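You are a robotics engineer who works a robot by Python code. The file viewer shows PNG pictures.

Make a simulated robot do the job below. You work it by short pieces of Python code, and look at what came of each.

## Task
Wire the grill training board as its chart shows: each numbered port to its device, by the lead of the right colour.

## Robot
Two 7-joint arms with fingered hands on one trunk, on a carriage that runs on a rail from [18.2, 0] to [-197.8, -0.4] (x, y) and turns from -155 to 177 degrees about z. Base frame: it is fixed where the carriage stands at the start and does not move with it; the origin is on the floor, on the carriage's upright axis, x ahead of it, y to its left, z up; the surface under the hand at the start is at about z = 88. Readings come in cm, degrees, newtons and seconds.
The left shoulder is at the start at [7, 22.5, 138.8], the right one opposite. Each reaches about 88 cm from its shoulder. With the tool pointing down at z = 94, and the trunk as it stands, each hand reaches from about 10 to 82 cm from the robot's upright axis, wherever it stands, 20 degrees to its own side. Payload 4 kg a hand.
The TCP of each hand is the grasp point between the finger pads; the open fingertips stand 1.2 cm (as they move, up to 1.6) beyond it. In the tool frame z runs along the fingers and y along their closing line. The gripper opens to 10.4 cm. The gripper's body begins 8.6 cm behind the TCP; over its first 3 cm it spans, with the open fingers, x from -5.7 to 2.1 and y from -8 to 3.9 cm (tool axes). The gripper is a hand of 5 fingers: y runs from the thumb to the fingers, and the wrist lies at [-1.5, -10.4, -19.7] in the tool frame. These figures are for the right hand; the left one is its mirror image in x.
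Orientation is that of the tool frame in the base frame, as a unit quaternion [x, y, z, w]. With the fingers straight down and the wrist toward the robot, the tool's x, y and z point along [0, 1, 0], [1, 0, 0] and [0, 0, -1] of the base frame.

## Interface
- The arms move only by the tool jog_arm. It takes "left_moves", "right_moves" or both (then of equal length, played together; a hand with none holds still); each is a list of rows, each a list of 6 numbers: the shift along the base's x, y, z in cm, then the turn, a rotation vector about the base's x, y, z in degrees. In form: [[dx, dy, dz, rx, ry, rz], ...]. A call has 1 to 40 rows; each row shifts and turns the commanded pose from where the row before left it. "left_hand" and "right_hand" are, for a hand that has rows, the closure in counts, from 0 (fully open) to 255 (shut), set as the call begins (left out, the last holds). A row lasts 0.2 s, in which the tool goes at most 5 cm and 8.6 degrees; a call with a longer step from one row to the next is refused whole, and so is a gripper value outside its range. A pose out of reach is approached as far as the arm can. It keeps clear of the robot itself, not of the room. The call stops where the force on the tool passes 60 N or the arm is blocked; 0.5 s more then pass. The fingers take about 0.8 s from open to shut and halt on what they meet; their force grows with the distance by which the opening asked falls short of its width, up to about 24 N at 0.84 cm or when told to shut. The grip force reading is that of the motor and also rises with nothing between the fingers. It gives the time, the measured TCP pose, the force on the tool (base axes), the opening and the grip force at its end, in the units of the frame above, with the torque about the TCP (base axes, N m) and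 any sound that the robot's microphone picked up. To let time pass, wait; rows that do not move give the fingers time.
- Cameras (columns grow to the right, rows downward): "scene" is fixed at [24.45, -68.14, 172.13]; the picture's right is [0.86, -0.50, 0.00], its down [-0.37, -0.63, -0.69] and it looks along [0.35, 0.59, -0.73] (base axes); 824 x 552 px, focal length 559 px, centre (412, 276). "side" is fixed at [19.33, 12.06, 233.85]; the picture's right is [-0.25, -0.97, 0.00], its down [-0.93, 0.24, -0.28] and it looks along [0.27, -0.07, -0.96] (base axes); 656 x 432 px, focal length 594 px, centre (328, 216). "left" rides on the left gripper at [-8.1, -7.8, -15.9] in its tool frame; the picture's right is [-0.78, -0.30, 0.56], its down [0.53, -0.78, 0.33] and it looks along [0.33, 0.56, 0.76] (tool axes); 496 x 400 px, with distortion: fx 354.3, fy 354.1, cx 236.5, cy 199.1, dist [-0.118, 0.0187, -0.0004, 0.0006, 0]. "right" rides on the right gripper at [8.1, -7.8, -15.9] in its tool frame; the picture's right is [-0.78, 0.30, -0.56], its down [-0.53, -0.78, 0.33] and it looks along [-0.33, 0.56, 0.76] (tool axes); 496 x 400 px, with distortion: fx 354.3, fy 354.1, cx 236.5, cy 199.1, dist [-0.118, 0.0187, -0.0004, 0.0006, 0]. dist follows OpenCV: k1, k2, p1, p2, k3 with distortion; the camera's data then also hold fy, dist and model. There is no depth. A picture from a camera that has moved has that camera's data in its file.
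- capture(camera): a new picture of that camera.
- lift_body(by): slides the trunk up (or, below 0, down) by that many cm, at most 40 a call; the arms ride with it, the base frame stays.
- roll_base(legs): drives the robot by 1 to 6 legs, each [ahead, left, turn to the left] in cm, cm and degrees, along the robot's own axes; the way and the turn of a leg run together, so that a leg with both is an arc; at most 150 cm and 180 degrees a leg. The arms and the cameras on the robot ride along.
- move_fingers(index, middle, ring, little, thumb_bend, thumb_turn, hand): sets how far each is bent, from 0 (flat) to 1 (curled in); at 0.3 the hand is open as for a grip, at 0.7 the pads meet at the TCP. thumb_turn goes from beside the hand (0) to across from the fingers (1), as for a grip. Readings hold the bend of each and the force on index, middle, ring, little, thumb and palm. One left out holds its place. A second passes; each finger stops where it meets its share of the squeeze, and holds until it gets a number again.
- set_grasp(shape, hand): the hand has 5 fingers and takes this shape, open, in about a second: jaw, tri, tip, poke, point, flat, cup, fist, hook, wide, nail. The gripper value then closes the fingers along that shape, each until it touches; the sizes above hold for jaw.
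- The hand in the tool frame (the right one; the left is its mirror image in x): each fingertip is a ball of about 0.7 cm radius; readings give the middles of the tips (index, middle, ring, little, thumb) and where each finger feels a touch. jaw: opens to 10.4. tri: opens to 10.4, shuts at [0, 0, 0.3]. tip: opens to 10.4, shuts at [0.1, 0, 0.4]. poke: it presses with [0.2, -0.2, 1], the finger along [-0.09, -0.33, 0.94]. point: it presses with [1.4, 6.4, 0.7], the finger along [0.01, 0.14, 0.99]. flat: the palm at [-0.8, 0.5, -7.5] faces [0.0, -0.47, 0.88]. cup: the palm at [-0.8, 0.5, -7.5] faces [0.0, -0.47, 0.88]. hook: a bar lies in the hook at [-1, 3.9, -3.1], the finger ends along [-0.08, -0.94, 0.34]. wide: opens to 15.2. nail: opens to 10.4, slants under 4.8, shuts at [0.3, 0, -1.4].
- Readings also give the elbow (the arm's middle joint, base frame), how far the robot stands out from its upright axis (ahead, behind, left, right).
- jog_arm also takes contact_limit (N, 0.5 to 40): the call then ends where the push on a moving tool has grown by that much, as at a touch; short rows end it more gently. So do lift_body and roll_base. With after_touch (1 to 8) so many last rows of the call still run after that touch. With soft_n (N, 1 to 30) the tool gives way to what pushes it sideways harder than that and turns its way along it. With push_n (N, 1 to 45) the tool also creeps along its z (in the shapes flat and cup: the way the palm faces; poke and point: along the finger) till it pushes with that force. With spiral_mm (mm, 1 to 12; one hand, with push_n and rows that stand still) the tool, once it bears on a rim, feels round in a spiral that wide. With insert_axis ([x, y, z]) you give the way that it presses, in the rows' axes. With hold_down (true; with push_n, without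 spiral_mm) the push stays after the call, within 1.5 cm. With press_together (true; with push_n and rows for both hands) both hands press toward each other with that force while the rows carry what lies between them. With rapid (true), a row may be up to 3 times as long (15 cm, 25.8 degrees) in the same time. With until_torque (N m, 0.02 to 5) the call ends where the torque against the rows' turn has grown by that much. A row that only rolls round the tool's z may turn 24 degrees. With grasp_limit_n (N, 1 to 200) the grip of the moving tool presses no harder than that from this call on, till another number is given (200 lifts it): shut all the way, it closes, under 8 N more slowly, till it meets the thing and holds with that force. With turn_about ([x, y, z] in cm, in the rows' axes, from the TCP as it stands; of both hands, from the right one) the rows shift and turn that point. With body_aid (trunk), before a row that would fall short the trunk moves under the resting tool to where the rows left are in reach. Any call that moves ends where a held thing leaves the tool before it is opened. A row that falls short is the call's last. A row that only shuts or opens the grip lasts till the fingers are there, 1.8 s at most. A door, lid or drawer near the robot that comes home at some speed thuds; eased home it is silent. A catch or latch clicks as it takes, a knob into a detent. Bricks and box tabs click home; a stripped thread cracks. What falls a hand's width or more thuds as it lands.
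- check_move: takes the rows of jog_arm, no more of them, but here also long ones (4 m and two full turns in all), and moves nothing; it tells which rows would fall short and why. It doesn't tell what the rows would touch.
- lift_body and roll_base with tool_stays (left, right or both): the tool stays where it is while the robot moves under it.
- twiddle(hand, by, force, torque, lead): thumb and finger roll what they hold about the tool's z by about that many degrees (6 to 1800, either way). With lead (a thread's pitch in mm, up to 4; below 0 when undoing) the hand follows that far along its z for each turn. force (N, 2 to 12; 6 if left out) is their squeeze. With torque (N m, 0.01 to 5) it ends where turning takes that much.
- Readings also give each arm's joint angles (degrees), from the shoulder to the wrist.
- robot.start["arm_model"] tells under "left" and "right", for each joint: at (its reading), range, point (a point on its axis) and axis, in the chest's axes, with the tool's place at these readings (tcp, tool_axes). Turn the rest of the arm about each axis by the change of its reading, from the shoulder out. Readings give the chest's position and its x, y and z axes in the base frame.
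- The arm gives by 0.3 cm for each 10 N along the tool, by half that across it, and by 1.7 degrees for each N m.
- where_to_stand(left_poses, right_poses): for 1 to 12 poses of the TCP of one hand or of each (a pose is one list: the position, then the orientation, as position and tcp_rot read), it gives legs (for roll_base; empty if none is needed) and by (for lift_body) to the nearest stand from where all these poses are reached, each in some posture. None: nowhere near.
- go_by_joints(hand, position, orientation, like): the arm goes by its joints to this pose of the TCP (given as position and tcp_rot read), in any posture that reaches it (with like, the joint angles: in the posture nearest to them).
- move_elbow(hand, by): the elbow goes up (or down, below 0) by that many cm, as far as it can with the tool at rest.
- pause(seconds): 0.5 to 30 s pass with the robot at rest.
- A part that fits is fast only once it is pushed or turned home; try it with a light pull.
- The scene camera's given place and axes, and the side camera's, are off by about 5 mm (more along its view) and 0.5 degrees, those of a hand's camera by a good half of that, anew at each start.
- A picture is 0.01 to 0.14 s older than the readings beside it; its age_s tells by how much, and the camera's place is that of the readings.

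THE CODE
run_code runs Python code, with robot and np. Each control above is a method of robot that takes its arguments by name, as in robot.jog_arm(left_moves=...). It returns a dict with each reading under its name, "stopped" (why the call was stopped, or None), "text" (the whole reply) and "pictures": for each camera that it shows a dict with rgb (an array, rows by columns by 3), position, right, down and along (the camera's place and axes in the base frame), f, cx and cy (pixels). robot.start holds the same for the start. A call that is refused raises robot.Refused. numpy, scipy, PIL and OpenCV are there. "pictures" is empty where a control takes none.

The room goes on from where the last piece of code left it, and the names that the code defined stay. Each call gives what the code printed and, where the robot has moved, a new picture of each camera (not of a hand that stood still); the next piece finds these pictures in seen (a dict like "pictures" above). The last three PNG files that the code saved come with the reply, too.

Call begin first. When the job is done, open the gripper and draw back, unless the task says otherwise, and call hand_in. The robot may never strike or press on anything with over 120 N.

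Request:
begin()

```text
The code runs in /workdir/runs/start0.
clock: 0.0
left_position: [31.35, 41.28, 115.21]
left_tcp_rot: [0.707, 0.707, 0.0, 0.0]
left_contact_force: [0.1, 0.2, 0.0]
left_moment: [-0.01, 0.0, 0.01]
left_grip_width: 10.39
left_grip_force: 0.2
left_shape: jaw
left_bend: [0.3, 0.3, 0.3, 0.3, 0.3, 0.97]
left_finger forces: [0.0, 0.0, 0.0, 0.0, 0.0, 0.1]
left_fingertips: [[-0.59, 5.84, 0.38], [1.07, 5.9, 0.35], [2.76, 5.96, 0.03], [4.25, 5.69, -1.9], [-0.01, -5.85, 0.19]]
left_joint angles: [-24.7, 35.0, 51.7, 142.6, 59.8, -96.1, 3.8]
left_elbow: [-2.95, 43.37, 114.0]
right_position: [54.72, -38.28, 113.98]
right_tcp_rot: [0.707, 0.707, 0.0, 0.001]
right_contact_force: [-0.2, 0.3, 0.4]
right_moment: [0.02, 0.02, 0.02]
right_grip_width: 10.35
right_grip_force: 0.1
right_shape: jaw
right_bend: [0.3, 0.3, 0.3, 0.3, 0.3, 0.97]
right_finger forces: [0.0, 0.1, 0.1, 0.1, 0.1, 0.0]
right_fingertips: [[0.6, 5.8, 0.28], [-1.09, 5.91, 0.41], [-2.84, 5.9, -0.01], [-4.29, 5.74, -1.9], [-0.01, -5.96, 0.25]]
right_joint angles: [21.7, 43.8, -0.4, 109.3, 41.7, -88.7, 13.5]
right_elbow: [17.92, -45.94, 116.82]
trunk travel left (down, up): [-88.3, 5.7]
robot x, y, heading: [-0.13, -0.12, 0.2]
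stands out: [62.4, 219.8, 51.1, 53.5]
chest position: [-0.08, 0.06, 138.7]
chest axes: [[1.0, 0.0, 0.0], [0.0, 1.0, 0.0], [0.0, 0.0, 1.0]]
at 0 s; pictures: scene, right, left, side
```

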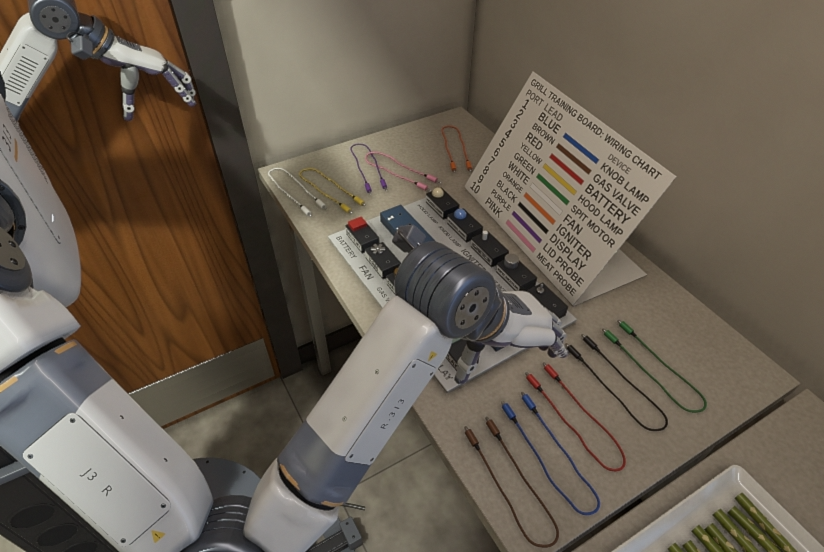

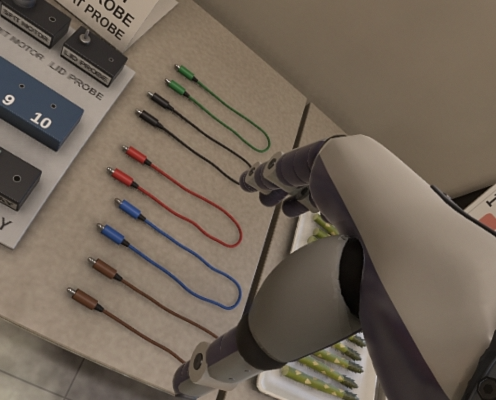

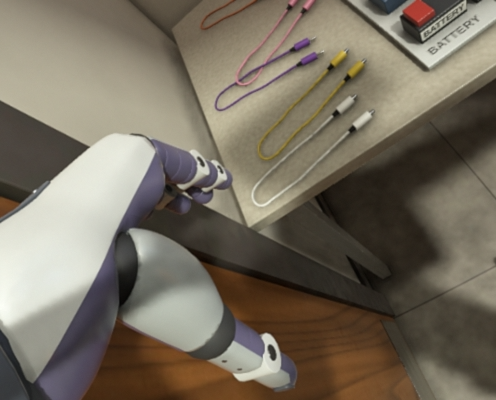

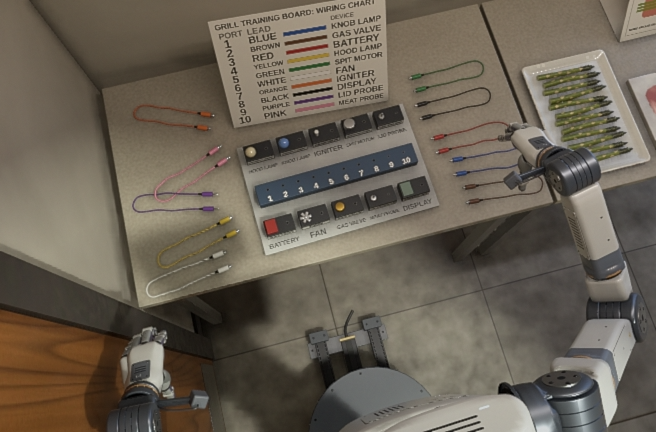

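```python
import time
from PIL import Image
import cv2
S=robot.start
print(S.keys())
for k,v in S['pictures'].items():
    print(k,{kk:(vv if kk!='rgb' else vv.shape) for kk,vv in v.items()})
print(S['arm_model'])
def crop(img,box,s,name):
    x0,y0,x1,y1=box
    c=img[y0:y1,x0:x1]
    c=cv2.resize(c,None,fx=s,fy=s,interpolation=cv2.INTER_CUBIC)
    Image.fromarray(c).save(name)
crop(S['pictures']['side']['rgb'],(200,0,460,270),4,'a.png')
crop(S['pictures']['scene']['rgb'],(440,60,700,320),4,'b.png')
crop(S['pictures']['scene']['rgb'],(250,110,510,300),4,'c.png')
```

```text
dict_keys(['stopped', 'text', 'clock', 'left_position', 'left_tcp_rot', 'left_contact_force', 'left_moment', 'left_grip_width', 'left_grip_force', 'left_shape', 'left_bend', 'left_finger forces', 'left_fingertips', 'left_joint angles', 'left_elbow', 'right_position', 'right_tcp_rot', 'right_contact_force', 'right_moment', 'right_grip_width', 'right_grip_force', 'right_shape', 'right_bend', 'right_finger forces', 'right_fingertips', 'right_joint angles', 'right_elbow', 'trunk travel left (down, up)', 'robot x, y, heading', 'stands out', 'chest position', 'chest axes', 'pictures', 'arm_model'])
scene {'position': array([ 24.45, -68.14, 172.13]), 'right': array([ 0.8642, -0.5031,  0.    ]), 'down': array([-0.3652, -0.6273, -0.6878]), 'along': array([ 0.3461,  0.5944, -0.7259]), 'f': 558.6, 'cx': 412.0, 'cy': 276.0, 'age_s': 0.085, 'rgb': (552, 824, 3)}
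right {'position': array([ 46.8 , -30.34, 130.02]), 'right': array([ 0.2978, -0.7759,  0.5562]), 'down': array([-0.7767, -0.5356, -0.3313]), 'along': array([ 0.555 , -0.3333, -0.7621]), 'f': 354.3, 'cx': 236.5, 'cy': 199.1, 'fy': 354.1, 'dist': array([-0.118 ,  0.0187, -0.0004,  0.0006,  0.    ]), 'model': 'radial', 'age_s': 0.036, 'rgb': (400, 496, 3)}
left {'position': array([ 23.56,  33.25, 131.19]), 'right': array([-0.2969, -0.7759, -0.5566]), 'down': array([-0.7767,  0.5353, -0.3318]), 'along': array([ 0.5554,  0.3338, -0.7617]), 'f': 354.3, 'cx': 236.5, 'cy': 199.1, 'fy': 354.1, 'dist': array([-0.118 ,  0.0187, -0.0004,  0.0006,  0.    ]), 'model': 'radial', 'age_s': 0.023, 'rgb': (400, 496, 3)}
side {'position': array([ 19.33,  12.06, 233.85]), 'right': array([-0.2515, -0.9679,  0.    ]), 'down': array([-0.9295,  0.2415, -0.2788]), 'along': array([ 0.2698, -0.0701, -0.9603]), 'f': 593.5, 'cx': 328.0, 'cy': 216.0, 'age_s': 0.05, 'rgb': (432, 656, 3)}
{'left': {'at': [-24.71, 35.01, 51.67, 142.62, 59.81, -96.11, 3.8], 'range': [[-66.0, 170.0], [-23.0, 147.0], [-147.0, 147.0], [2.0, 144.0], [-164.0, 164.0], [-115.0, 115.0], [-172.0, 172.0]], 'point': [[7.0, 15.5, 0.0], [7.0, 22.5, 0.0], [3.5, 28.35, -7.59], [-3.14, 43.29, -25.0], [5.1, 44.33, -18.68], [20.94, 42.9, -3.84], [24.25, 42.9, -8.23]], 'axis': [[0.0, -1.0, 0.0], [0.9085, 0.0, -0.4179], [0.3423, -0.5737, 0.7441], [0.564, -0.508, -0.6511], [-0.7283, 0.0658, -0.6821], [-0.0529, -0.9978, -0.0398], [-0.6019, 0.0001, 0.7986]], 'slides': [False, False, False, False, False, False, False], 'tcp': [31.39, 41.4, -23.56], 'tool_axes': [[0.0, 1.0, -0.0001], [1.0, 0.0, 0.0001], [0.0001, -0.0001, -1.0]]}, 'right': {'at': [21.73, 43.78, -0.43, 109.33, 41.74, -88.7, 13.54], 'range': [[-66.0, 170.0], [-23.0, 147.0], [-147.0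, 147.0], [2.0, 144.0], [-164.0, 164.0], [-115.0, 115.0], [-172.0, 172.0]], 'point': [[7.0, -15.5, 0.0], [7.0, -22.5, 0.0], [9.72, -29.56, -6.84], [17.95, -46.02, -22.07], [27.16, -44.92, -17.29], [44.34, -39.83, -4.96], [47.65, -39.83, -9.35]], 'axis': [[0.0, -1.0, 0.0], [-0.9289, 0.0, -0.3702], [0.2673, -0.6919, -0.6707], [-0.2493, -0.722, 0.6455], [0.7899, 0.2341, 0.5668], [0.187, -0.9722, 0.1409], [0.6019, 0.0, -0.7986]], 'slides': [False, False, False, False, False, False, False], 'tcp': [54.79, -38.33, -24.68], 'tool_axes': [[0.0, 1.0, 0.0], [1.0, 0.0, 0.0001], [0.0001, 0.0, -1.0]]}}
at 0 s; pictures: a.png, b.png, c.png
```

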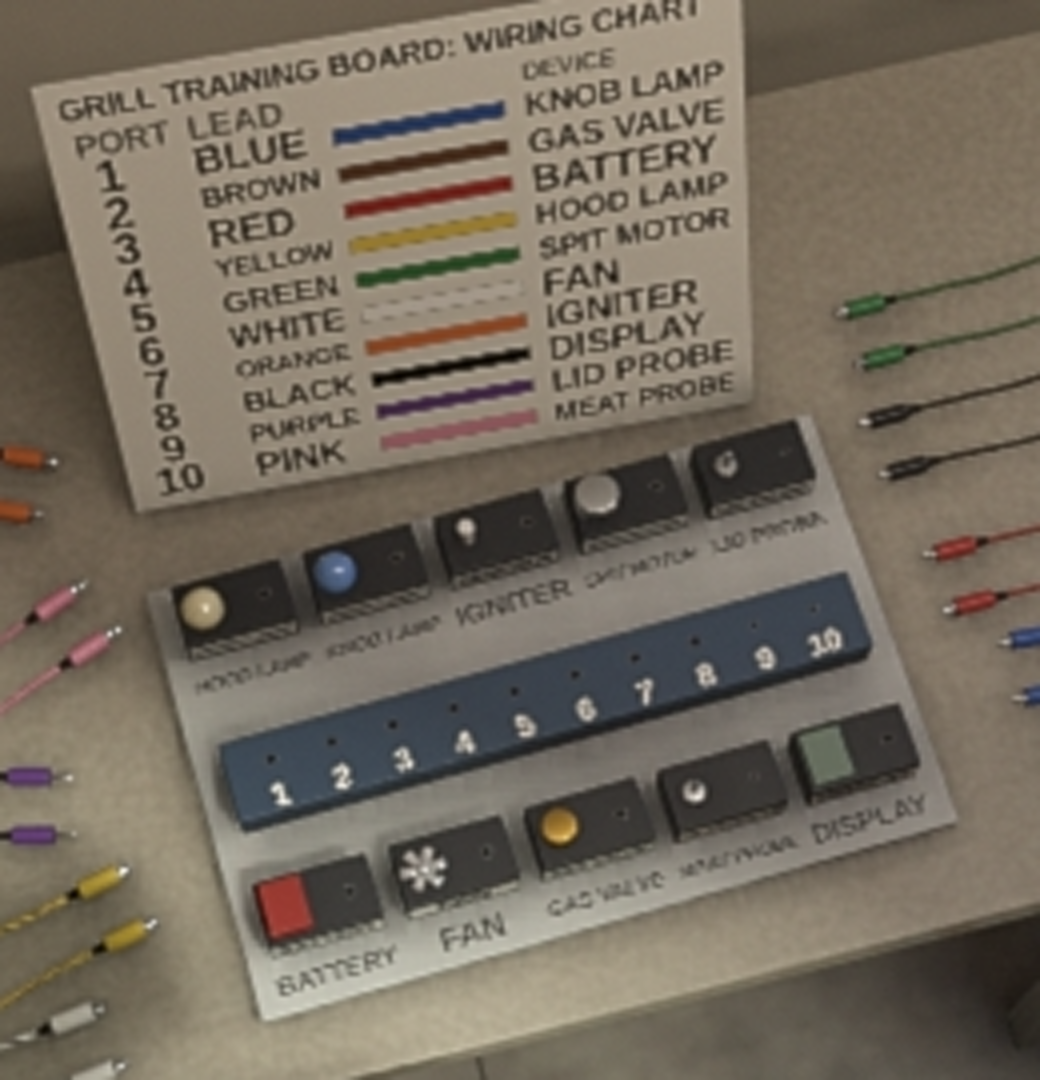

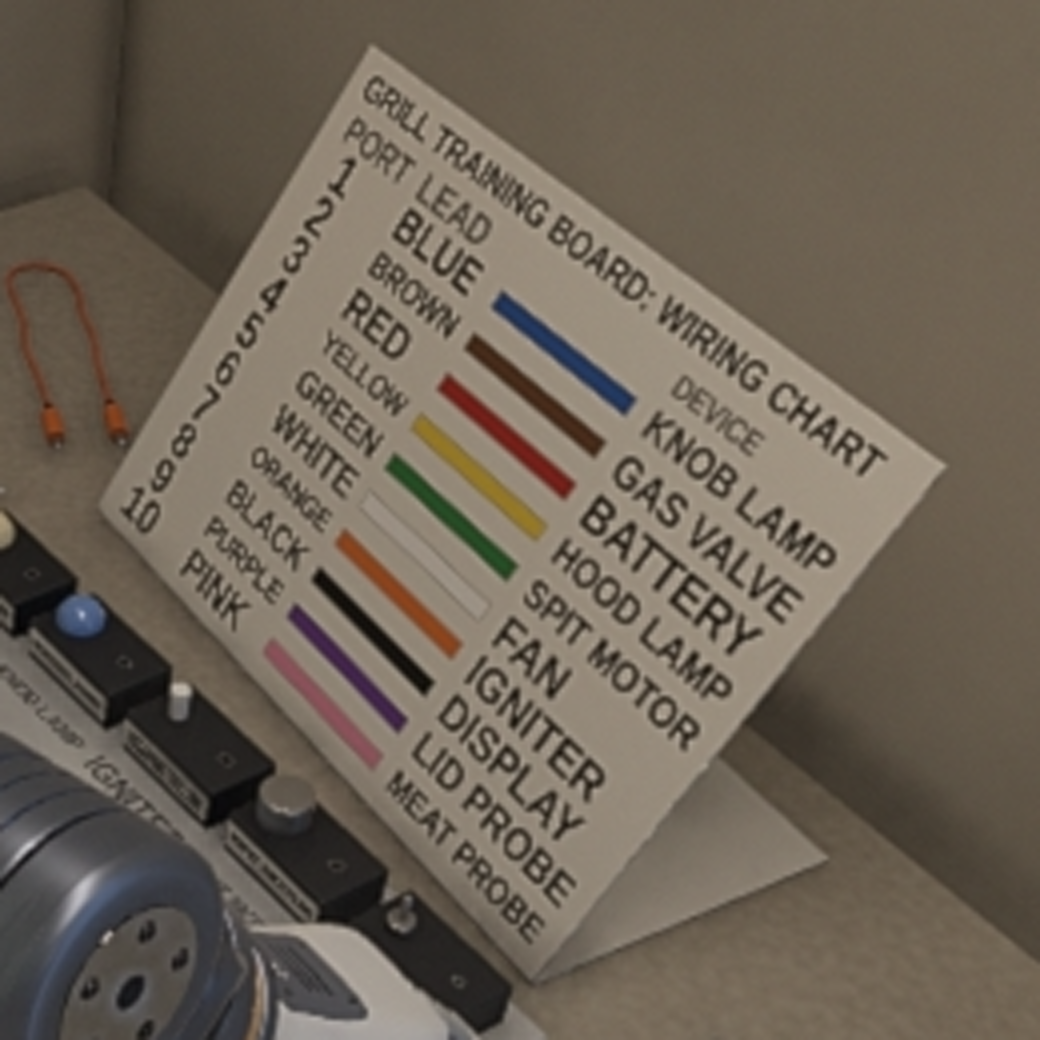

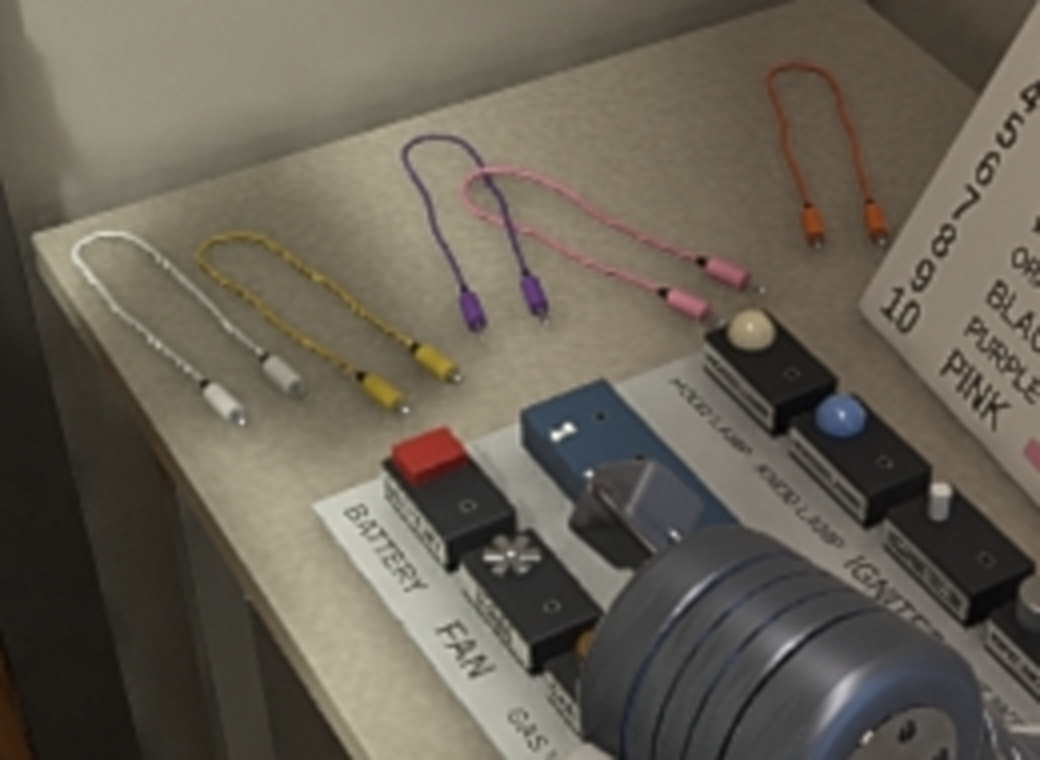

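```python
from scipy.spatial.transform import Rotation as Rot
np.set_printoptions(precision=2,suppress=True,linewidth=160)
def ray(cam,u,v):
    fx=cam['f']; fy=cam.get('fy',fx)
    if 'dist' in cam:
        K=np.array([[fx,0,cam['cx']],[0,fy,cam['cy']],[0,0,1.]])
        p=cv2.undistortPointsIter(np.array([[[u,v]]],float),K,np.array(cam['dist']),None,None,(cv2.TERM_CRITERIA_COUNT|cv2.TERM_CRITERIA_EPS,50,1e-9))[0,0]
    else: p=((u-cam['cx'])/fx,(v-cam['cy'])/fy)
    d=p[0]*np.array(cam['right'])+p[1]*np.array(cam['down'])+np.array(cam['along'])
    return np.array(cam['position']),d/np.linalg.norm(d)
def onz(cam,u,v,z):
    o,d=ray(cam,u,v); return o+d*(z-o[2])/d[2]
def proj(cam,P):
    P=np.atleast_2d(np.array(P,float))-np.array(cam['position'])
    x=P@np.array(cam['right']);y=P@np.array(cam['down']);z=P@np.array(cam['along'])
    x=x/z;y=y/z
    if 'dist' in cam:
        k1,k2,p1,p2,k3=cam['dist'];r2=x*x+y*y
        g=1+k1*r2+k2*r2*r2+k3*r2**3
        x,y=x*g+2*p1*x*y+p2*(r2+2*x*x),y*g+p1*(r2+2*y*y)+2*p2*x*y
    return np.squeeze(np.stack([cam['f']*x+cam['cx'],cam.get('fy',cam['f'])*y+cam['cy']],-1))
def tri(obs):
    A=np.zeros((3,3));b=np.zeros(3)
    for cam,u,v in obs:
        o,d=ray(cam,u,v);M=np.eye(3)-np.outer(d,d);A+=M;b+=M@o
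    P=np.linalg.solve(A,b)
    return P,[np.round(proj(c,P)-[u,v],1).tolist() for c,u,v in obs]
sd=S['pictures']['side'];sc=S['pictures']['scene']
def A(x,y): return (200+(x+.5)/4-.5,(y+.5)/4-.5)
def B(x,y): return (440+(x+.5)/4-.5,60+(y+.5)/4-.5)
def C(x,y): return (250+(x+.5)/4-.5,110+(y+.5)/4-.5)
for n,a,b in [('hood',A(264,593),C(792,373)),('knob',A(396,557),C(884,462)),('ign',A(527,521),B(226,759)),('spit',A(656,486),B(336,864)),('lid',A(785,452),B(458,981)),('bat',A(349,890),C(467,505)),('fan',A(487,852),C(552,606)),('p1',A(271,759),C(599,416)),('chartTL',A(32,88),B(372,45)),('chartBL',A(137,511),B(100,510)),('chartBR',A(752,400),B(535,982)),('boardFL',A(262,1020),C(314,505))]:
    print(n,*tri([(sd,*a),(sc,*b)]))
for n,u,v in [('brown',470,202),('brown',467,188),('blue',455,175),('blue',451,160),('red',437,152),('red',432,138),('black',420,118),('black',416,105),('green',414,90),('green',410,78),('orange',214,115),('orange',210,128),('pink',221,146),('pink',230,158),('purple',217,194),('purple',218,209),('yellow',232,218),('yellow',239,231),('white',226,252),('white',231,267),('tableFL',137,309),('tableBL',103,90),('loopgreen',483,68),('loopwhite',147,291),('looporange',134,113)]:
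    print(n,onz(sd,u,v,88.6))
img=sd['rgb']
crop(img,(110,90,270,320),5,'a.png')
crop(img,(390,40,570,230),5,'b.png')
crop(S['pictures']['right']['rgb'],(0,40,280,380),3,'c.png')
```

```text
hood [80.73 12.65 92.41] [[-0.0, -0.0], [-0.0, 0.0]]
knob [81.01  3.86 92.37] [[-0.0, 0.1], [0.1, -0.0]]
ign [81.35 -4.96 92.3 ] [[-0.0, 0.1], [0.2, -0.1]]
spit [ 81.64 -13.72  92.26] [[-0.0, 0.2], [0.2, -0.1]]
lid [ 81.93 -22.57  92.16] [[0.0, 0.1], [0.1, -0.0]]
bat [60.03 11.99 92.49] [[0.0, 0.2], [0.2, -0.1]]
fan [60.28  3.12 92.49] [[0.0, 0.1], [0.1, -0.0]]
p1 [69.55 14.74 92.53] [[-0.0, 0.2], [0.2, -0.1]]
chartTL [105.03  18.49 114.85] [[0.0, -0.3], [-0.3, 0.2]]
chartBL [90.27 19.54 88.56] [[-0.0, -0.0], [-0.0, 0.0]]
chartBR [ 87.83 -22.4   88.44] [[-0.0, 0.1], [0.1, -0.0]]
boardFL [54.1  19.17 89.53] [[0.0, 0.1], [0.2, -0.1]]
brown [ 54.59 -34.75  88.6 ]
brown [ 58.4 -35.2  88.6]
blue [ 62.58 -33.3   88.6 ]
blue [ 66.82 -33.58  88.6 ]
red [ 69.9  -30.71  88.6 ]
red [ 74.04 -30.63  88.6 ]
black [ 80.38 -29.25  88.6 ]
black [ 84.32 -29.33  88.6 ]
green [ 88.75 -30.11  88.6 ]
green [ 92.51 -30.11  88.6 ]
orange [95.12 23.95 88.6 ]
orange [91.66 25.74 88.6 ]
pink [85.86 23.95 88.6 ]
pink [81.94 22.35 88.6 ]
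purple [73.04 27.65 88.6 ]
purple [69.02 28.22 88.6 ]
yellow [65.77 25.25 88.6 ]
yellow [61.98 24.24 88.6 ]
white [57.48 28.54 88.6 ]
white [53.42 28.12 88.6 ]
tableFL [49.   52.46 88.6 ]
tableBL [110.    51.64  88.6 ]
loopgreen [ 90.41 -50.41  88.6 ]
loopwhite [52.75 49.35 88.6 ]
looporange [101.09  44.61  88.6 ]
at 0 s; pictures: a.png, b.png, c.png
```

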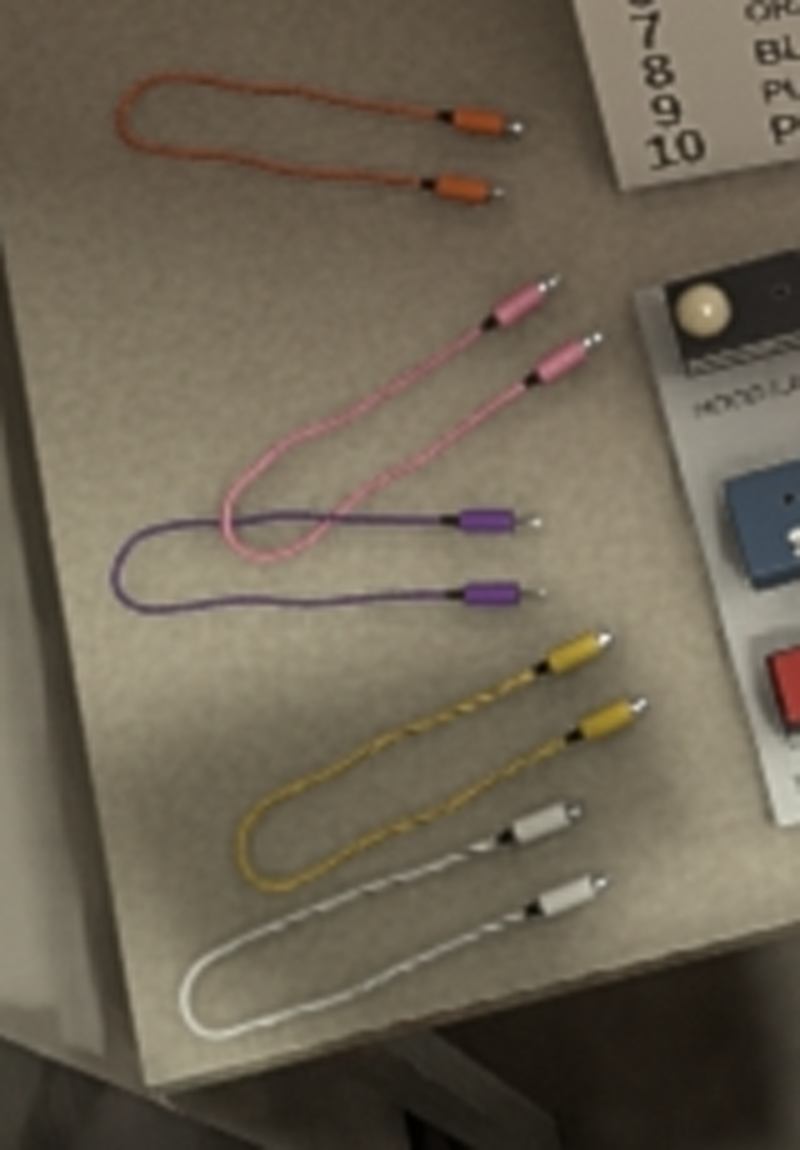

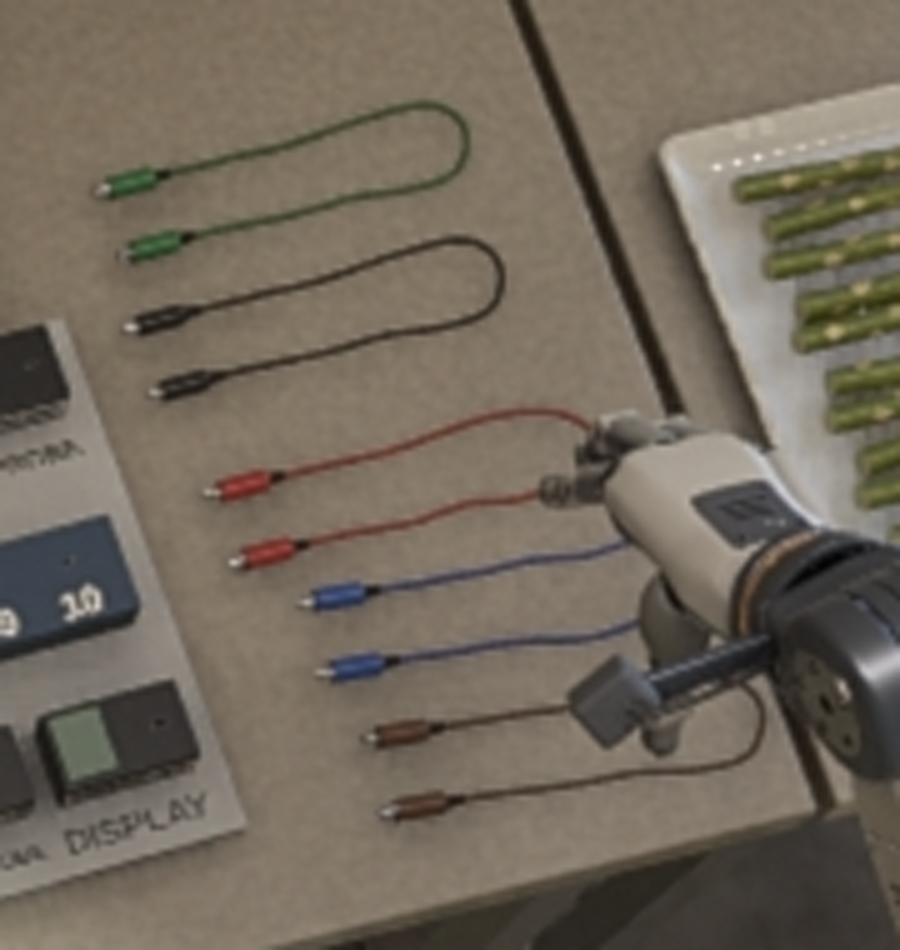

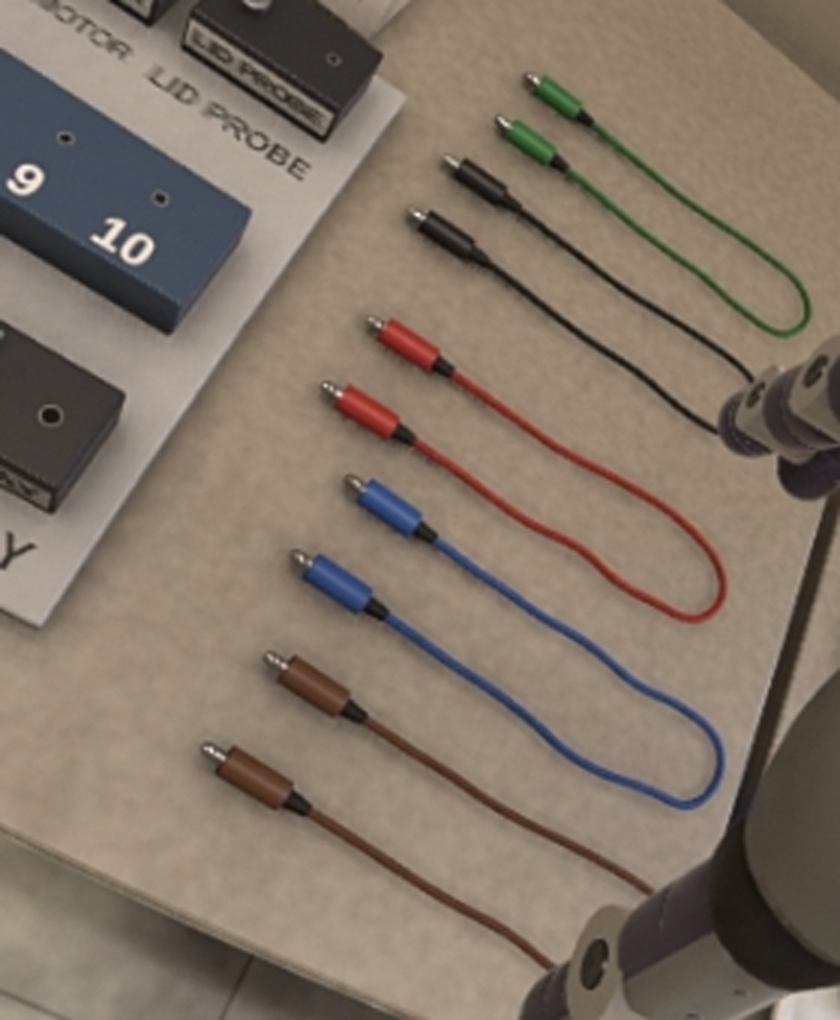

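```python
def show(r,h):
    print(h,'pos',np.array(r[h+'_position']),'w',r[h+'_grip_width'],'gf',r[h+'_grip_force'],'bend',r[h+'_bend'],'F',r[h+'_contact_force'],'stop',r['stopped'])
    print('   tips',r[h+'_fingertips'])
Z=[0,0,0,0,0,0]
for shape in ['tri','nail','tip']:
    r=robot.set_grasp(shape=shape,hand='right');print(shape);show(r,'right')
    for c in [128,190,220,255]:
        r=robot.jog_arm(right_moves=[Z]*3,right_hand=c);print(c);show(r,'right')
r=robot.jog_arm(right_moves=[Z]*3,right_hand=200)
print(r['text'])
```

```text
tri
right pos [ 54.72 -38.28 113.99] w 10.22 gf 0.0 bend [0.31, 0.3, 0.94, 0.92, 0.3, 0.97] F [0.6, -0.9, -0.1] stop None
   tips [[0.88, 5.79, 0.33], [-0.86, 5.92, 0.45], [-2.41, -0.61, -5.28], [-3.75, -0.78, -5.48], [-0.01, -5.96, 0.25]]
128
right pos [ 54.72 -38.29 113.99] w 5.05 gf 0.0 bend [0.5, 0.51, 0.95, 0.96, 0.5, 1.0] F [-0.9, -0.2, 0.2] stop None
   tips [[0.99, 3.28, 0.48], [-0.9, 3.26, 0.24], [-2.48, -0.68, -5.52], [-3.71, -0.88, -6.26], [-0.07, -3.38, 0.32]]
190
right pos [ 54.72 -38.29 113.98] w 2.36 gf 0.2 bend [0.62, 0.61, 0.96, 0.96, 0.61, 1.0] F [-0.5, 0.3, -0.1] stop None
   tips [[0.88, 1.75, 0.4], [-0.83, 1.87, 0.29], [-2.5, -0.7, -5.61], [-3.67, -0.77, -6.26], [-0.07, -1.82, 0.37]]
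220
right pos [ 54.72 -38.29 113.99] w 1.36 gf 0.0 bend [0.66, 0.66, 0.96, 0.97, 0.65, 1.0] F [0.7, 0.3, -0.2] stop None
   tips [[0.81, 1.45, 0.44], [-0.8, 1.33, 0.26], [-2.5, -0.7, -5.61], [-3.69, -0.74, -6.32], [-0.02, -1.12, 0.16]]
255
right pos [ 54.72 -38.29 113.99] w 0.01 gf 23.7 bend [0.71, 0.72, 0.99, 1.0, 0.71, 1.0] F [-0.8, 0.1, -0.4] stop None
   tips [[1.08, 0.06, 0.36], [-0.92, 0.23, 0.33], [-2.41, -0.68, -6.13], [-3.57, -0.76, -6.61], [0.05, 0.17, 0.13]]
nail
right pos [ 54.72 -38.29 113.99] w 9.44 gf 0.1 bend [0.33, 0.92, 0.97, 0.98, 0.34, 0.99] F [-0.4, 0.3, -0.5] stop None
   tips [[0.13, 5.45, 0.4], [-0.87, -0.46, -4.66], [-2.49, -0.73, -5.93], [-3.69, -0.75, -6.38], [-0.12, -5.25, 0.37]]
128
right pos [ 54.72 -38.29 113.99] w 5.16 gf 0.0 bend [0.56, 0.93, 0.95, 0.96, 0.38, 1.0] F [0.6, 0.0, 0.2] stop None
   tips [[-0.03, 3.32, -1.13], [-0.86, -0.44, -4.68], [-2.46, -0.73, -5.5], [-3.59, -0.81, -6.21], [-0.09, -3.41, -1.22]]
190
right pos [ 54.72 -38.29 113.99] w 2.76 gf 0.0 bend [0.71, 0.93, 0.95, 0.96, 0.5, 1.0] F [-0.4, 1.2, -0.7] stop None
   tips [[0.2, 2.1, -1.47], [-0.86, -0.44, -4.68], [-2.39, -0.69, -5.56], [-3.6, -0.71, -6.1], [0.23, -2.06, -1.5]]
220
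right pos [ 54.72 -38.29 113.99] w 1.39 gf 0.1 bend [0.73, 0.93, 0.95, 0.96, 0.5, 1.0] F [-0.1, -0.5, 0.0] stop None
   tips [[0.34, 1.43, -1.31], [-0.86, -0.44, -4.68], [-2.39, -0.69, -5.56], [-3.46, -0.74, -6.27], [0.24, -1.48, -1.53]]
255
right pos [ 54.72 -38.29 113.99] w 0.0 gf 24.2 bend [0.77, 0.99, 1.0, 1.0, 0.5, 1.0] F [0.8, 0.3, -0.1] stop None
   tips [[0.45, 0.12, -1.42], [-0.87, -0.46, -5.61], [-2.48, -0.72, -6.29], [-3.62, -0.65, -6.84], [0.08, -0.73, -1.59]]
tip
right pos [ 54.72 -38.28 113.98] w 9.12 gf 0.1 bend [0.33, 0.94, 0.98, 0.98, 0.34, 0.98] F [1.1, 1.2, 0.3] stop None
   tips [[-0.1, 5.64, 0.26], [-0.89, -0.4, -4.79], [-2.46, -0.58, -5.84], [-3.74, -0.7, -6.35], [0.01, -5.66, 0.37]]
128
right pos [ 54.72 -38.29 113.99] w 5.06 gf 0.1 bend [0.5, 0.93, 0.95, 0.96, 0.51, 1.0] F [0.2, -0.1, -0.4] stop None
   tips [[-0.02, 3.19, 0.48], [-0.84, -0.43, -4.72], [-2.47, -0.68, -5.4], [-3.65, -0.83, -6.25], [0.04, -3.44, 0.3]]
190
right pos [ 54.72 -38.29 113.99] w 2.31 gf 0.1 bend [0.59, 0.93, 0.95, 0.96, 0.61, 1.0] F [0.2, 0.4, 0.5] stop None
   tips [[0.04, 2.02, 0.44], [-0.84, -0.43, -4.72], [-2.47, -0.68, -5.4], [-3.57, -0.82, -6.15], [0.14, -2.05, 0.35]]
220
right pos [ 54.72 -38.29 113.99] w 1.32 gf 0.0 bend [0.64, 0.93, 0.95, 0.96, 0.65, 1.0] F [0.5, -0.2, -0.5] stop None
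   tips [[0.16, 1.4, 0.34], [-0.84, -0.43, -4.72], [-2.47, -0.68, -5.4], [-3.69, -0.8, -6.17], [0.04, -1.46, 0.3]]
255
right pos [ 54.72 -38.29 113.99] w 0.04 gf 24.4 bend [0.7, 0.97, 0.99, 1.0, 0.7, 1.0] F [-0.4, 0.5, 0.5] stop None
   tips [[0.28, 0.32, 0.4], [-0.89, -0.37, -5.41], [-2.48, -0.64, -6.06], [-3.68, -0.8, -6.71], [-0.28, -0.33, 0.24]]
clock: 24.6
left_position: [31.34, 41.28, 115.21]
left_tcp_rot: [0.707, 0.707, 0.0, 0.0]
left_contact_force: [-0.1, 0.0, 0.5]
left_mean force: [-0.07, -0.1, 0.13]
left_moment: [0.0, -0.01, 0.01]
left_grip_width: 10.39
left_grip_force: 0.0
left_shape: jaw
left_bend: [0.3, 0.3, 0.3, 0.3, 0.3, 0.97]
left_finger forces: [0.1, 0.0, 0.0, 0.1, 0.0, 0.0]
left_fingertips: [[-0.59, 5.84, 0.38], [1.07, 5.9, 0.35], [2.76, 5.96, 0.03], [4.25, 5.69, -1.9], [-0.01, -5.85, 0.19]]
left_joint angles: [-24.7, 35.0, 51.7, 142.6, 59.8, -96.1, 3.8]
left_elbow: [-2.95, 43.37, 114.0]
right_position: [54.72, -38.29, 113.99]
right_tcp_rot: [0.707, 0.707, 0.0, 0.001]
right_contact_force: [-0.4, -0.9, -0.4]
right_mean force: [-0.23, -0.07, 0.05]
right_moment: [-0.01, -0.01, -0.01]
right_grip_width: 2.13
right_grip_force: 0.1
right_shape: tip
right_bend: [0.61, 0.93, 0.95, 0.96, 0.62, 1.0]
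right_finger forces: [0.0, 0.0, 0.0, 0.0, 0.0, 0.0]
right_fingertips: [[-0.04, 1.79, 0.43], [-0.74, -0.42, -4.71], [-2.45, -0.66, -5.48], [-3.61, -0.78, -6.23], [0.08, -1.91, 0.24]]
right_joint angles: [21.7, 43.8, -0.4, 109.3, 41.7, -88.7, 13.5]
right_elbow: [17.89, -46.18, 116.76]
right joints allow a turn about the tool's z of: [60.0, -190.0]
trunk travel left (down, up): [-88.3, 5.7]
robot x, y, heading: [-0.13, -0.12, 0.2]
stands out: [59.2, 219.8, 51.1, 53.5]
chest position: [-0.08, 0.06, 138.7]
chest axes: [[1.0, 0.0, 0.0], [0.0, 1.0, 0.0], [0.0, 0.0, 1.0]]
at 25 s; pictures: scene, right, side
```

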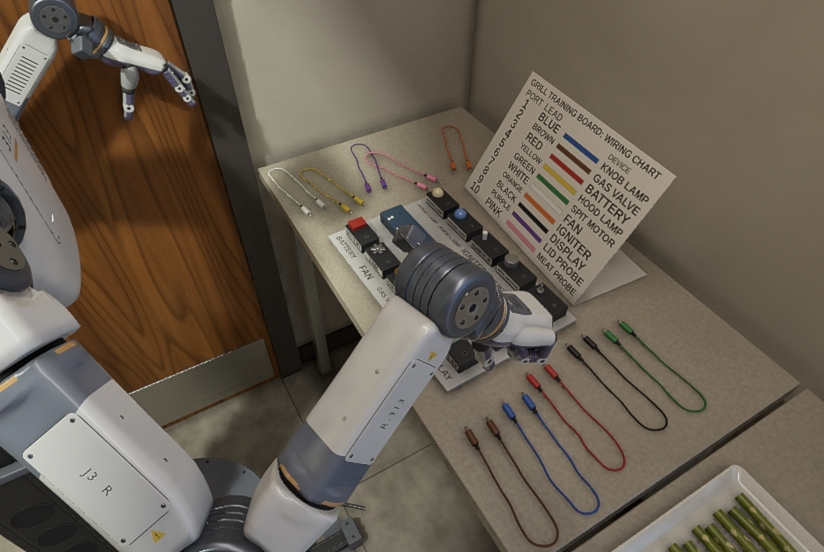

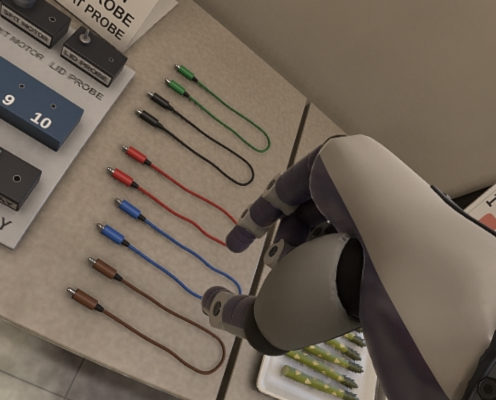

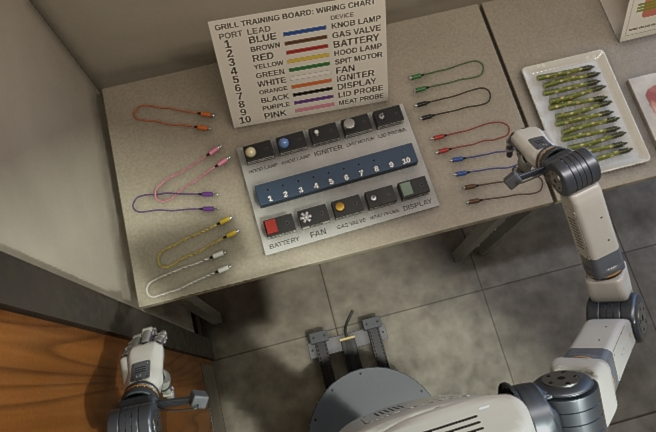

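```python
from scipy.optimize import least_squares
AM=S['arm_model']
def fk(h,q,all=False):
    m=AM[h];R=np.eye(3);t=np.zeros(3);pts=[]
    for i in range(7):
        p=np.array(m['point'][i]);a=np.array(m['axis'][i]);a=a/np.linalg.norm(a)
        pts.append(R@p+t)
        Ri=Rot.from_rotvec(a*np.radians(q[i]-m['at'][i])).as_matrix()
        t=t+R@(p-Ri@p);R=R@Ri
    P=R@np.array(m['tcp'])+t;RR=R@np.array(m['tool_axes']).T
    return (P,RR,np.array(pts)) if all else (P,RR)
def Rt(h,psi,tau):
    # tool y = (cos psi, sin psi,0) (mirrored for left); tilt tau toward the index side
    s=1 if h=='right' else -1
    ps=np.radians(psi)*s;ta=np.radians(tau)
    y=np.array([np.cos(ps),np.sin(ps),0]);p=s*np.array([-np.sin(ps),np.cos(ps),0])
    z=np.sin(ta)*p-np.cos(ta)*np.array([0,0,1.]);x=np.cross(y,z)
    return np.stack([x,y,z],1)
def ik(h,P,R,chest,q0=None):
    m=AM[h];rg=np.array(m['range']);q0=np.array(m['at'] if q0 is None else q0,float)
    mid=rg.mean(1);hw=(rg[:,1]-rg[:,0])/2
    def f(q):
        p,r=fk(h,q)
        return np.r_[p+chest-P,Rot.from_matrix(r@R.T).as_rotvec()*40,0.15*((q-mid)/hw)**3]
    s=least_squares(f,np.clip(q0,rg[:,0]+3,rg[:,1]-3),bounds=(rg[:,0]+2,rg[:,1]-2))
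    return s.x,np.linalg.norm(s.fun[:6])
for cx,cz in [(0,138.7),(15,138.7),(15,128)]:
    ch=np.array([cx,0,cz]);print('chest',ch)
    for P in [(55,-37,89),(92,-32,89)]:
        print(' pick',P,*ik('right',np.array(P),Rt('right',0,45),ch))
    for P in [(60,12,94),(81,12,94),(70,-3,94),(61,-23,94),(82,-22,94)]:
        for psi in [0,45,90]:
            print(' ins',P,psi,*ik('right',np.array(P),Rt('right',psi,-45),ch))
```

```text
chest [  0.    0.  138.7]
 pick (55, -37, 89) [ 14.56  30.62   5.13  55.4   86.67 -61.52 -27.99] 6.687394065668198e-05
 pick (92, -32, 89) [ 60.08  16.57 -27.55   6.95  97.69 -40.57 -34.16] 18.641857790862083
 ins (60, 12, 94) 0 [ 55.13 -21.   -90.01  40.63   6.87 -91.89  55.75] 6.342955221219834
 ins (60, 12, 94) 45 [ 45.81  -9.34 -81.6   59.14 -11.87 -65.9   26.18] 0.0007679291853136223
 ins (60, 12, 94) 90 [ 43.25   8.16 -73.91  73.12  20.04 -30.35 -29.97] 0.0001534838680467867
 ins (81, 12, 94) 0 [ 64.55 -21.   -90.03  21.75  14.   -67.76  47.8 ] 17.0362037750973
 ins (81, 12, 94) 45 [ 62.32 -21.   -90.04  14.52  10.69 -31.21  21.72] 7.826633741994188
 ins (81, 12, 94) 90 [  61.97  -16.71  -62.32    6.98  105.63  -21.06 -124.33] 5.836646273515674
 ins (70, -3, 94) 0 [ 60.46 -21.   -89.96  14.27  11.73 -69.35  47.46] 2.2430424428916664
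 ins (70, -3, 94) 45 [ 48.6    6.75 -72.85  60.18  -5.54 -50.36  16.35] 0.00020299707335476132
 ins (70, -3, 94) 90 [ 47.32  18.08 -65.21  60.81  69.06 -23.56 -80.92] 0.00013975858127671868
 ins (61, -23, 94) 0 [ 26.25   9.74 -37.6   77.01 -31.42 -80.61  20.8 ] 0.0002407939090028949
 ins (61, -23, 94) 45 [ 21.94  34.35 -45.91  94.26  -4.43 -46.66  -2.18] 2.1426127596705982e-05
 ins (61, -23, 94) 90 [  20.83   39.8   -33.89   83.59   81.76  -36.51 -105.83] 0.000224121468041385
 ins (82, -22, 94) 0 [ 63.6   -7.05 -66.21   6.97  -3.98 -48.17  34.93] 5.660077012195507
 ins (82, -22, 94) 45 [ 58.64   7.06 -63.59  20.7   24.76 -15.75 -20.12] 0.0036010638217624045
 ins (82, -22, 94) 90 [  61.04    9.1   -20.56    7.     87.32  -46.89 -149.58] 3.2291668619626877
chest [ 15.    0.  138.7]
 pick (55, -37, 89) [-15.26  29.07  19.94  82.45  89.8  -62.78 -26.3 ] 9.05345302004686e-05
 pick (92, -32, 89) [ 54.79  19.96 -22.02   6.96  98.87 -49.01 -41.54] 7.237394374172755
 ins (60, 12, 94) 0 [  42.9   -21.    -90.     57.01   -3.4  -110.91   60.14] 2.2950931041606344
 ins (60, 12, 94) 45 [ 21.21  -5.96 -73.94  84.55 -34.61 -79.82  16.5 ] 0.0005701155828549063
 ins (60, 12, 94) 90 [ 24.61  13.68 -72.    99.47  -2.35 -45.33 -21.81] 8.700806612699195e-05
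 ins (81, 12, 94) 0 [ 58.51 -21.   -90.01  34.55   9.47 -84.41  53.41] 8.86051361038758
 ins (81, 12, 94) 45 [ 51.94 -15.35 -82.41  40.85  -6.7  -54.29  26.44] 0.0017165158495807938
 ins (81, 12, 94) 90 [ 50.02   3.05 -75.66  57.09  36.15 -22.65 -42.17] 0.000283791420872191
 ins (70, -3, 94) 0 [ 33.32  -7.54 -60.03  65.07 -30.23 -97.54  37.23] 0.0007030687503719754
 ins (70, -3, 94) 45 [ 24.94  13.53 -61.89  93.34 -21.86 -66.99   9.1 ] 0.00014466980008839356
 ins (70, -3, 94) 90 [ 26.15  29.42 -57.18  96.7   30.05 -32.45 -49.83] 1.0737562841794844e-05
 ins (61, -23, 94) 0 [ -1.61   6.84 -28.18 105.82 -47.28 -82.42  11.97] 0.0002938801442981708
 ins (61, -23, 94) 45 [  2.96  45.93 -47.68 118.37 -20.12 -54.93  12.17] 0.00023678110640251642
 ins (61, -23, 94) 90 [ 18.3   66.04 -61.76 110.29  50.65  -8.04 -59.58] 6.71183294873205e-05
 ins (82, -22, 94) 0 [ 43.83  11.43 -57.86  59.46 -14.42 -78.32  33.3 ] 0.0002059908634215102
 ins (82, -22, 94) 45 [ 32.31  29.78 -51.15  81.22  -0.62 -42.85  -2.55] 1.683670571434949e-05
 ins (82, -22, 94) 90 [  29.7    31.22  -32.92   69.31   82.46  -41.19 -112.52] 0.0002658321093526306
chest [ 15   0 128]
 pick (55, -37, 89) [-20.57  34.25  26.46 100.27  89.04 -66.55  -8.99] 0.00013060567254449384
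 pick (92, -32, 89) [ 62.78  21.49 -17.82   7.    87.77 -55.94 -33.14] 3.002662964384909
 ins (60, 12, 94) 0 [  29.77  -21.    -64.79   73.56  -38.76 -113.     32.39] 4.570965033784346
 ins (60, 12, 94) 45 [ 23.52  -9.01 -69.05  98.31 -32.29 -91.86   3.09] 0.0008100980591712902
 ins (60, 12, 94) 90 [ 36.8   14.73 -74.24 113.37   6.75 -61.48 -17.87] 0.00016891607582423005
 ins (81, 12, 94) 0 [ 68.72 -21.   -90.01  40.42  18.04 -93.    49.33] 6.461924313756387
 ins (81, 12, 94) 45 [ 61.62  -8.79 -83.06  60.68   5.48 -68.72  21.26] 0.000724700616170951
 ins (81, 12, 94) 90 [ 57.53   8.24 -74.19  73.23  37.22 -36.47 -35.53] 0.00015375704790335934
 ins (70, -3, 94) 0 [  31.01  -11.72  -47.52   80.11  -42.1  -104.81   17.94] 0.0009498193031246836
 ins (70, -3, 94) 45 [ 28.39  12.13 -55.71 107.07 -15.15 -80.77  -2.76] 0.00030395097482850697
 ins (70, -3, 94) 90 [ 35.46  33.96 -57.43 110.5   33.34 -45.81 -41.21] 9.213366853944648e-05
 ins (61, -23, 94) 0 [  1.57   0.35 -24.05 120.08 -48.72 -91.59  -6.7 ] 0.0005768527898690568
 ins (61, -23, 94) 45 [  5.15  47.74 -38.24 134.1   -5.75 -68.43  -0.08] 0.0009280766295389954
 ins (61, -23, 94) 90 [ 18.87  75.23 -50.79 124.94  56.24 -18.44 -55.05] 0.0004180081719376597
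 ins (82, -22, 94) 0 [ 39.79   7.72 -36.93  75.23 -24.86 -87.53  12.29] 0.00033688060140840177
 ins (82, -22, 94) 45 [ 40.86  36.39 -53.02  95.09  10.73 -56.09  -5.12] 4.602243552658997e-05
 ins (82, -22, 94) 90 [ 36.87  40.86 -38.5   83.93  79.38 -44.66 -93.  ] 0.0001111516364699766
at 25 s; pictures: none, as the robot has not moved
```

```python
for n,u,v in [('frame bottom R',301,372),('frame bottom L',281,377),('door bottom',270,386),('door bottom2',165,424),('skirting',340,342)]:
    print(n,onz(sc,u,v,0))
for z in [88,100,120,140]:
    print(z,onz(sc,471,60,z),onz(sd,55,45,z))
# corner line
o1,d1=ray(sc,471,60);o2,d2=ray(sd,55,45)
t=np.linalg.solve(np.array([d1[:2],-d2[:2]]).T,(o2-o1)[:2]);print('corner',o1+t[0]*d1,o2+t[1]*d2)
print(tri([(sc,258.5,168),(sd,137,309)]),tri([(sc,461,107),(sd,103,90)]))
crop(sc['rgb'],(130,0,520,440),2.5,'a.png')
crop(sd['rgb'],(0,0,330,432),2.5,'b.png')
```

```text
frame bottom R [47.21 51.47  0.  ]
frame bottom L [40.12 53.12  0.  ]
door bottom [35.34 51.52  0.  ]
door bottom2 [-0.72 55.19  0.  ]
skirting [65.3  56.64  0.  ]
88 [130.28  75.23  88.  ] [127.61  62.7   88.  ]
100 [115.19  54.78 100.  ] [118.7   58.53 100.  ]
120 [ 90.03  20.7  120.  ] [103.85  51.59 120.  ]
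140 [ 64.87 -13.38 140.  ] [ 89.    44.65 140.  ]
corner [117.56  58.    98.11] [117.56  58.   101.53]
(array([49.42, 52.53, 88.3 ]), [[-1.3, 0.6], [-0.2, -1.4]]) (array([110.46,  51.71,  88.22]), [[-0.6, 0.4], [-0.0, -0.8]])
at 25 s; pictures: a.png, b.png
```

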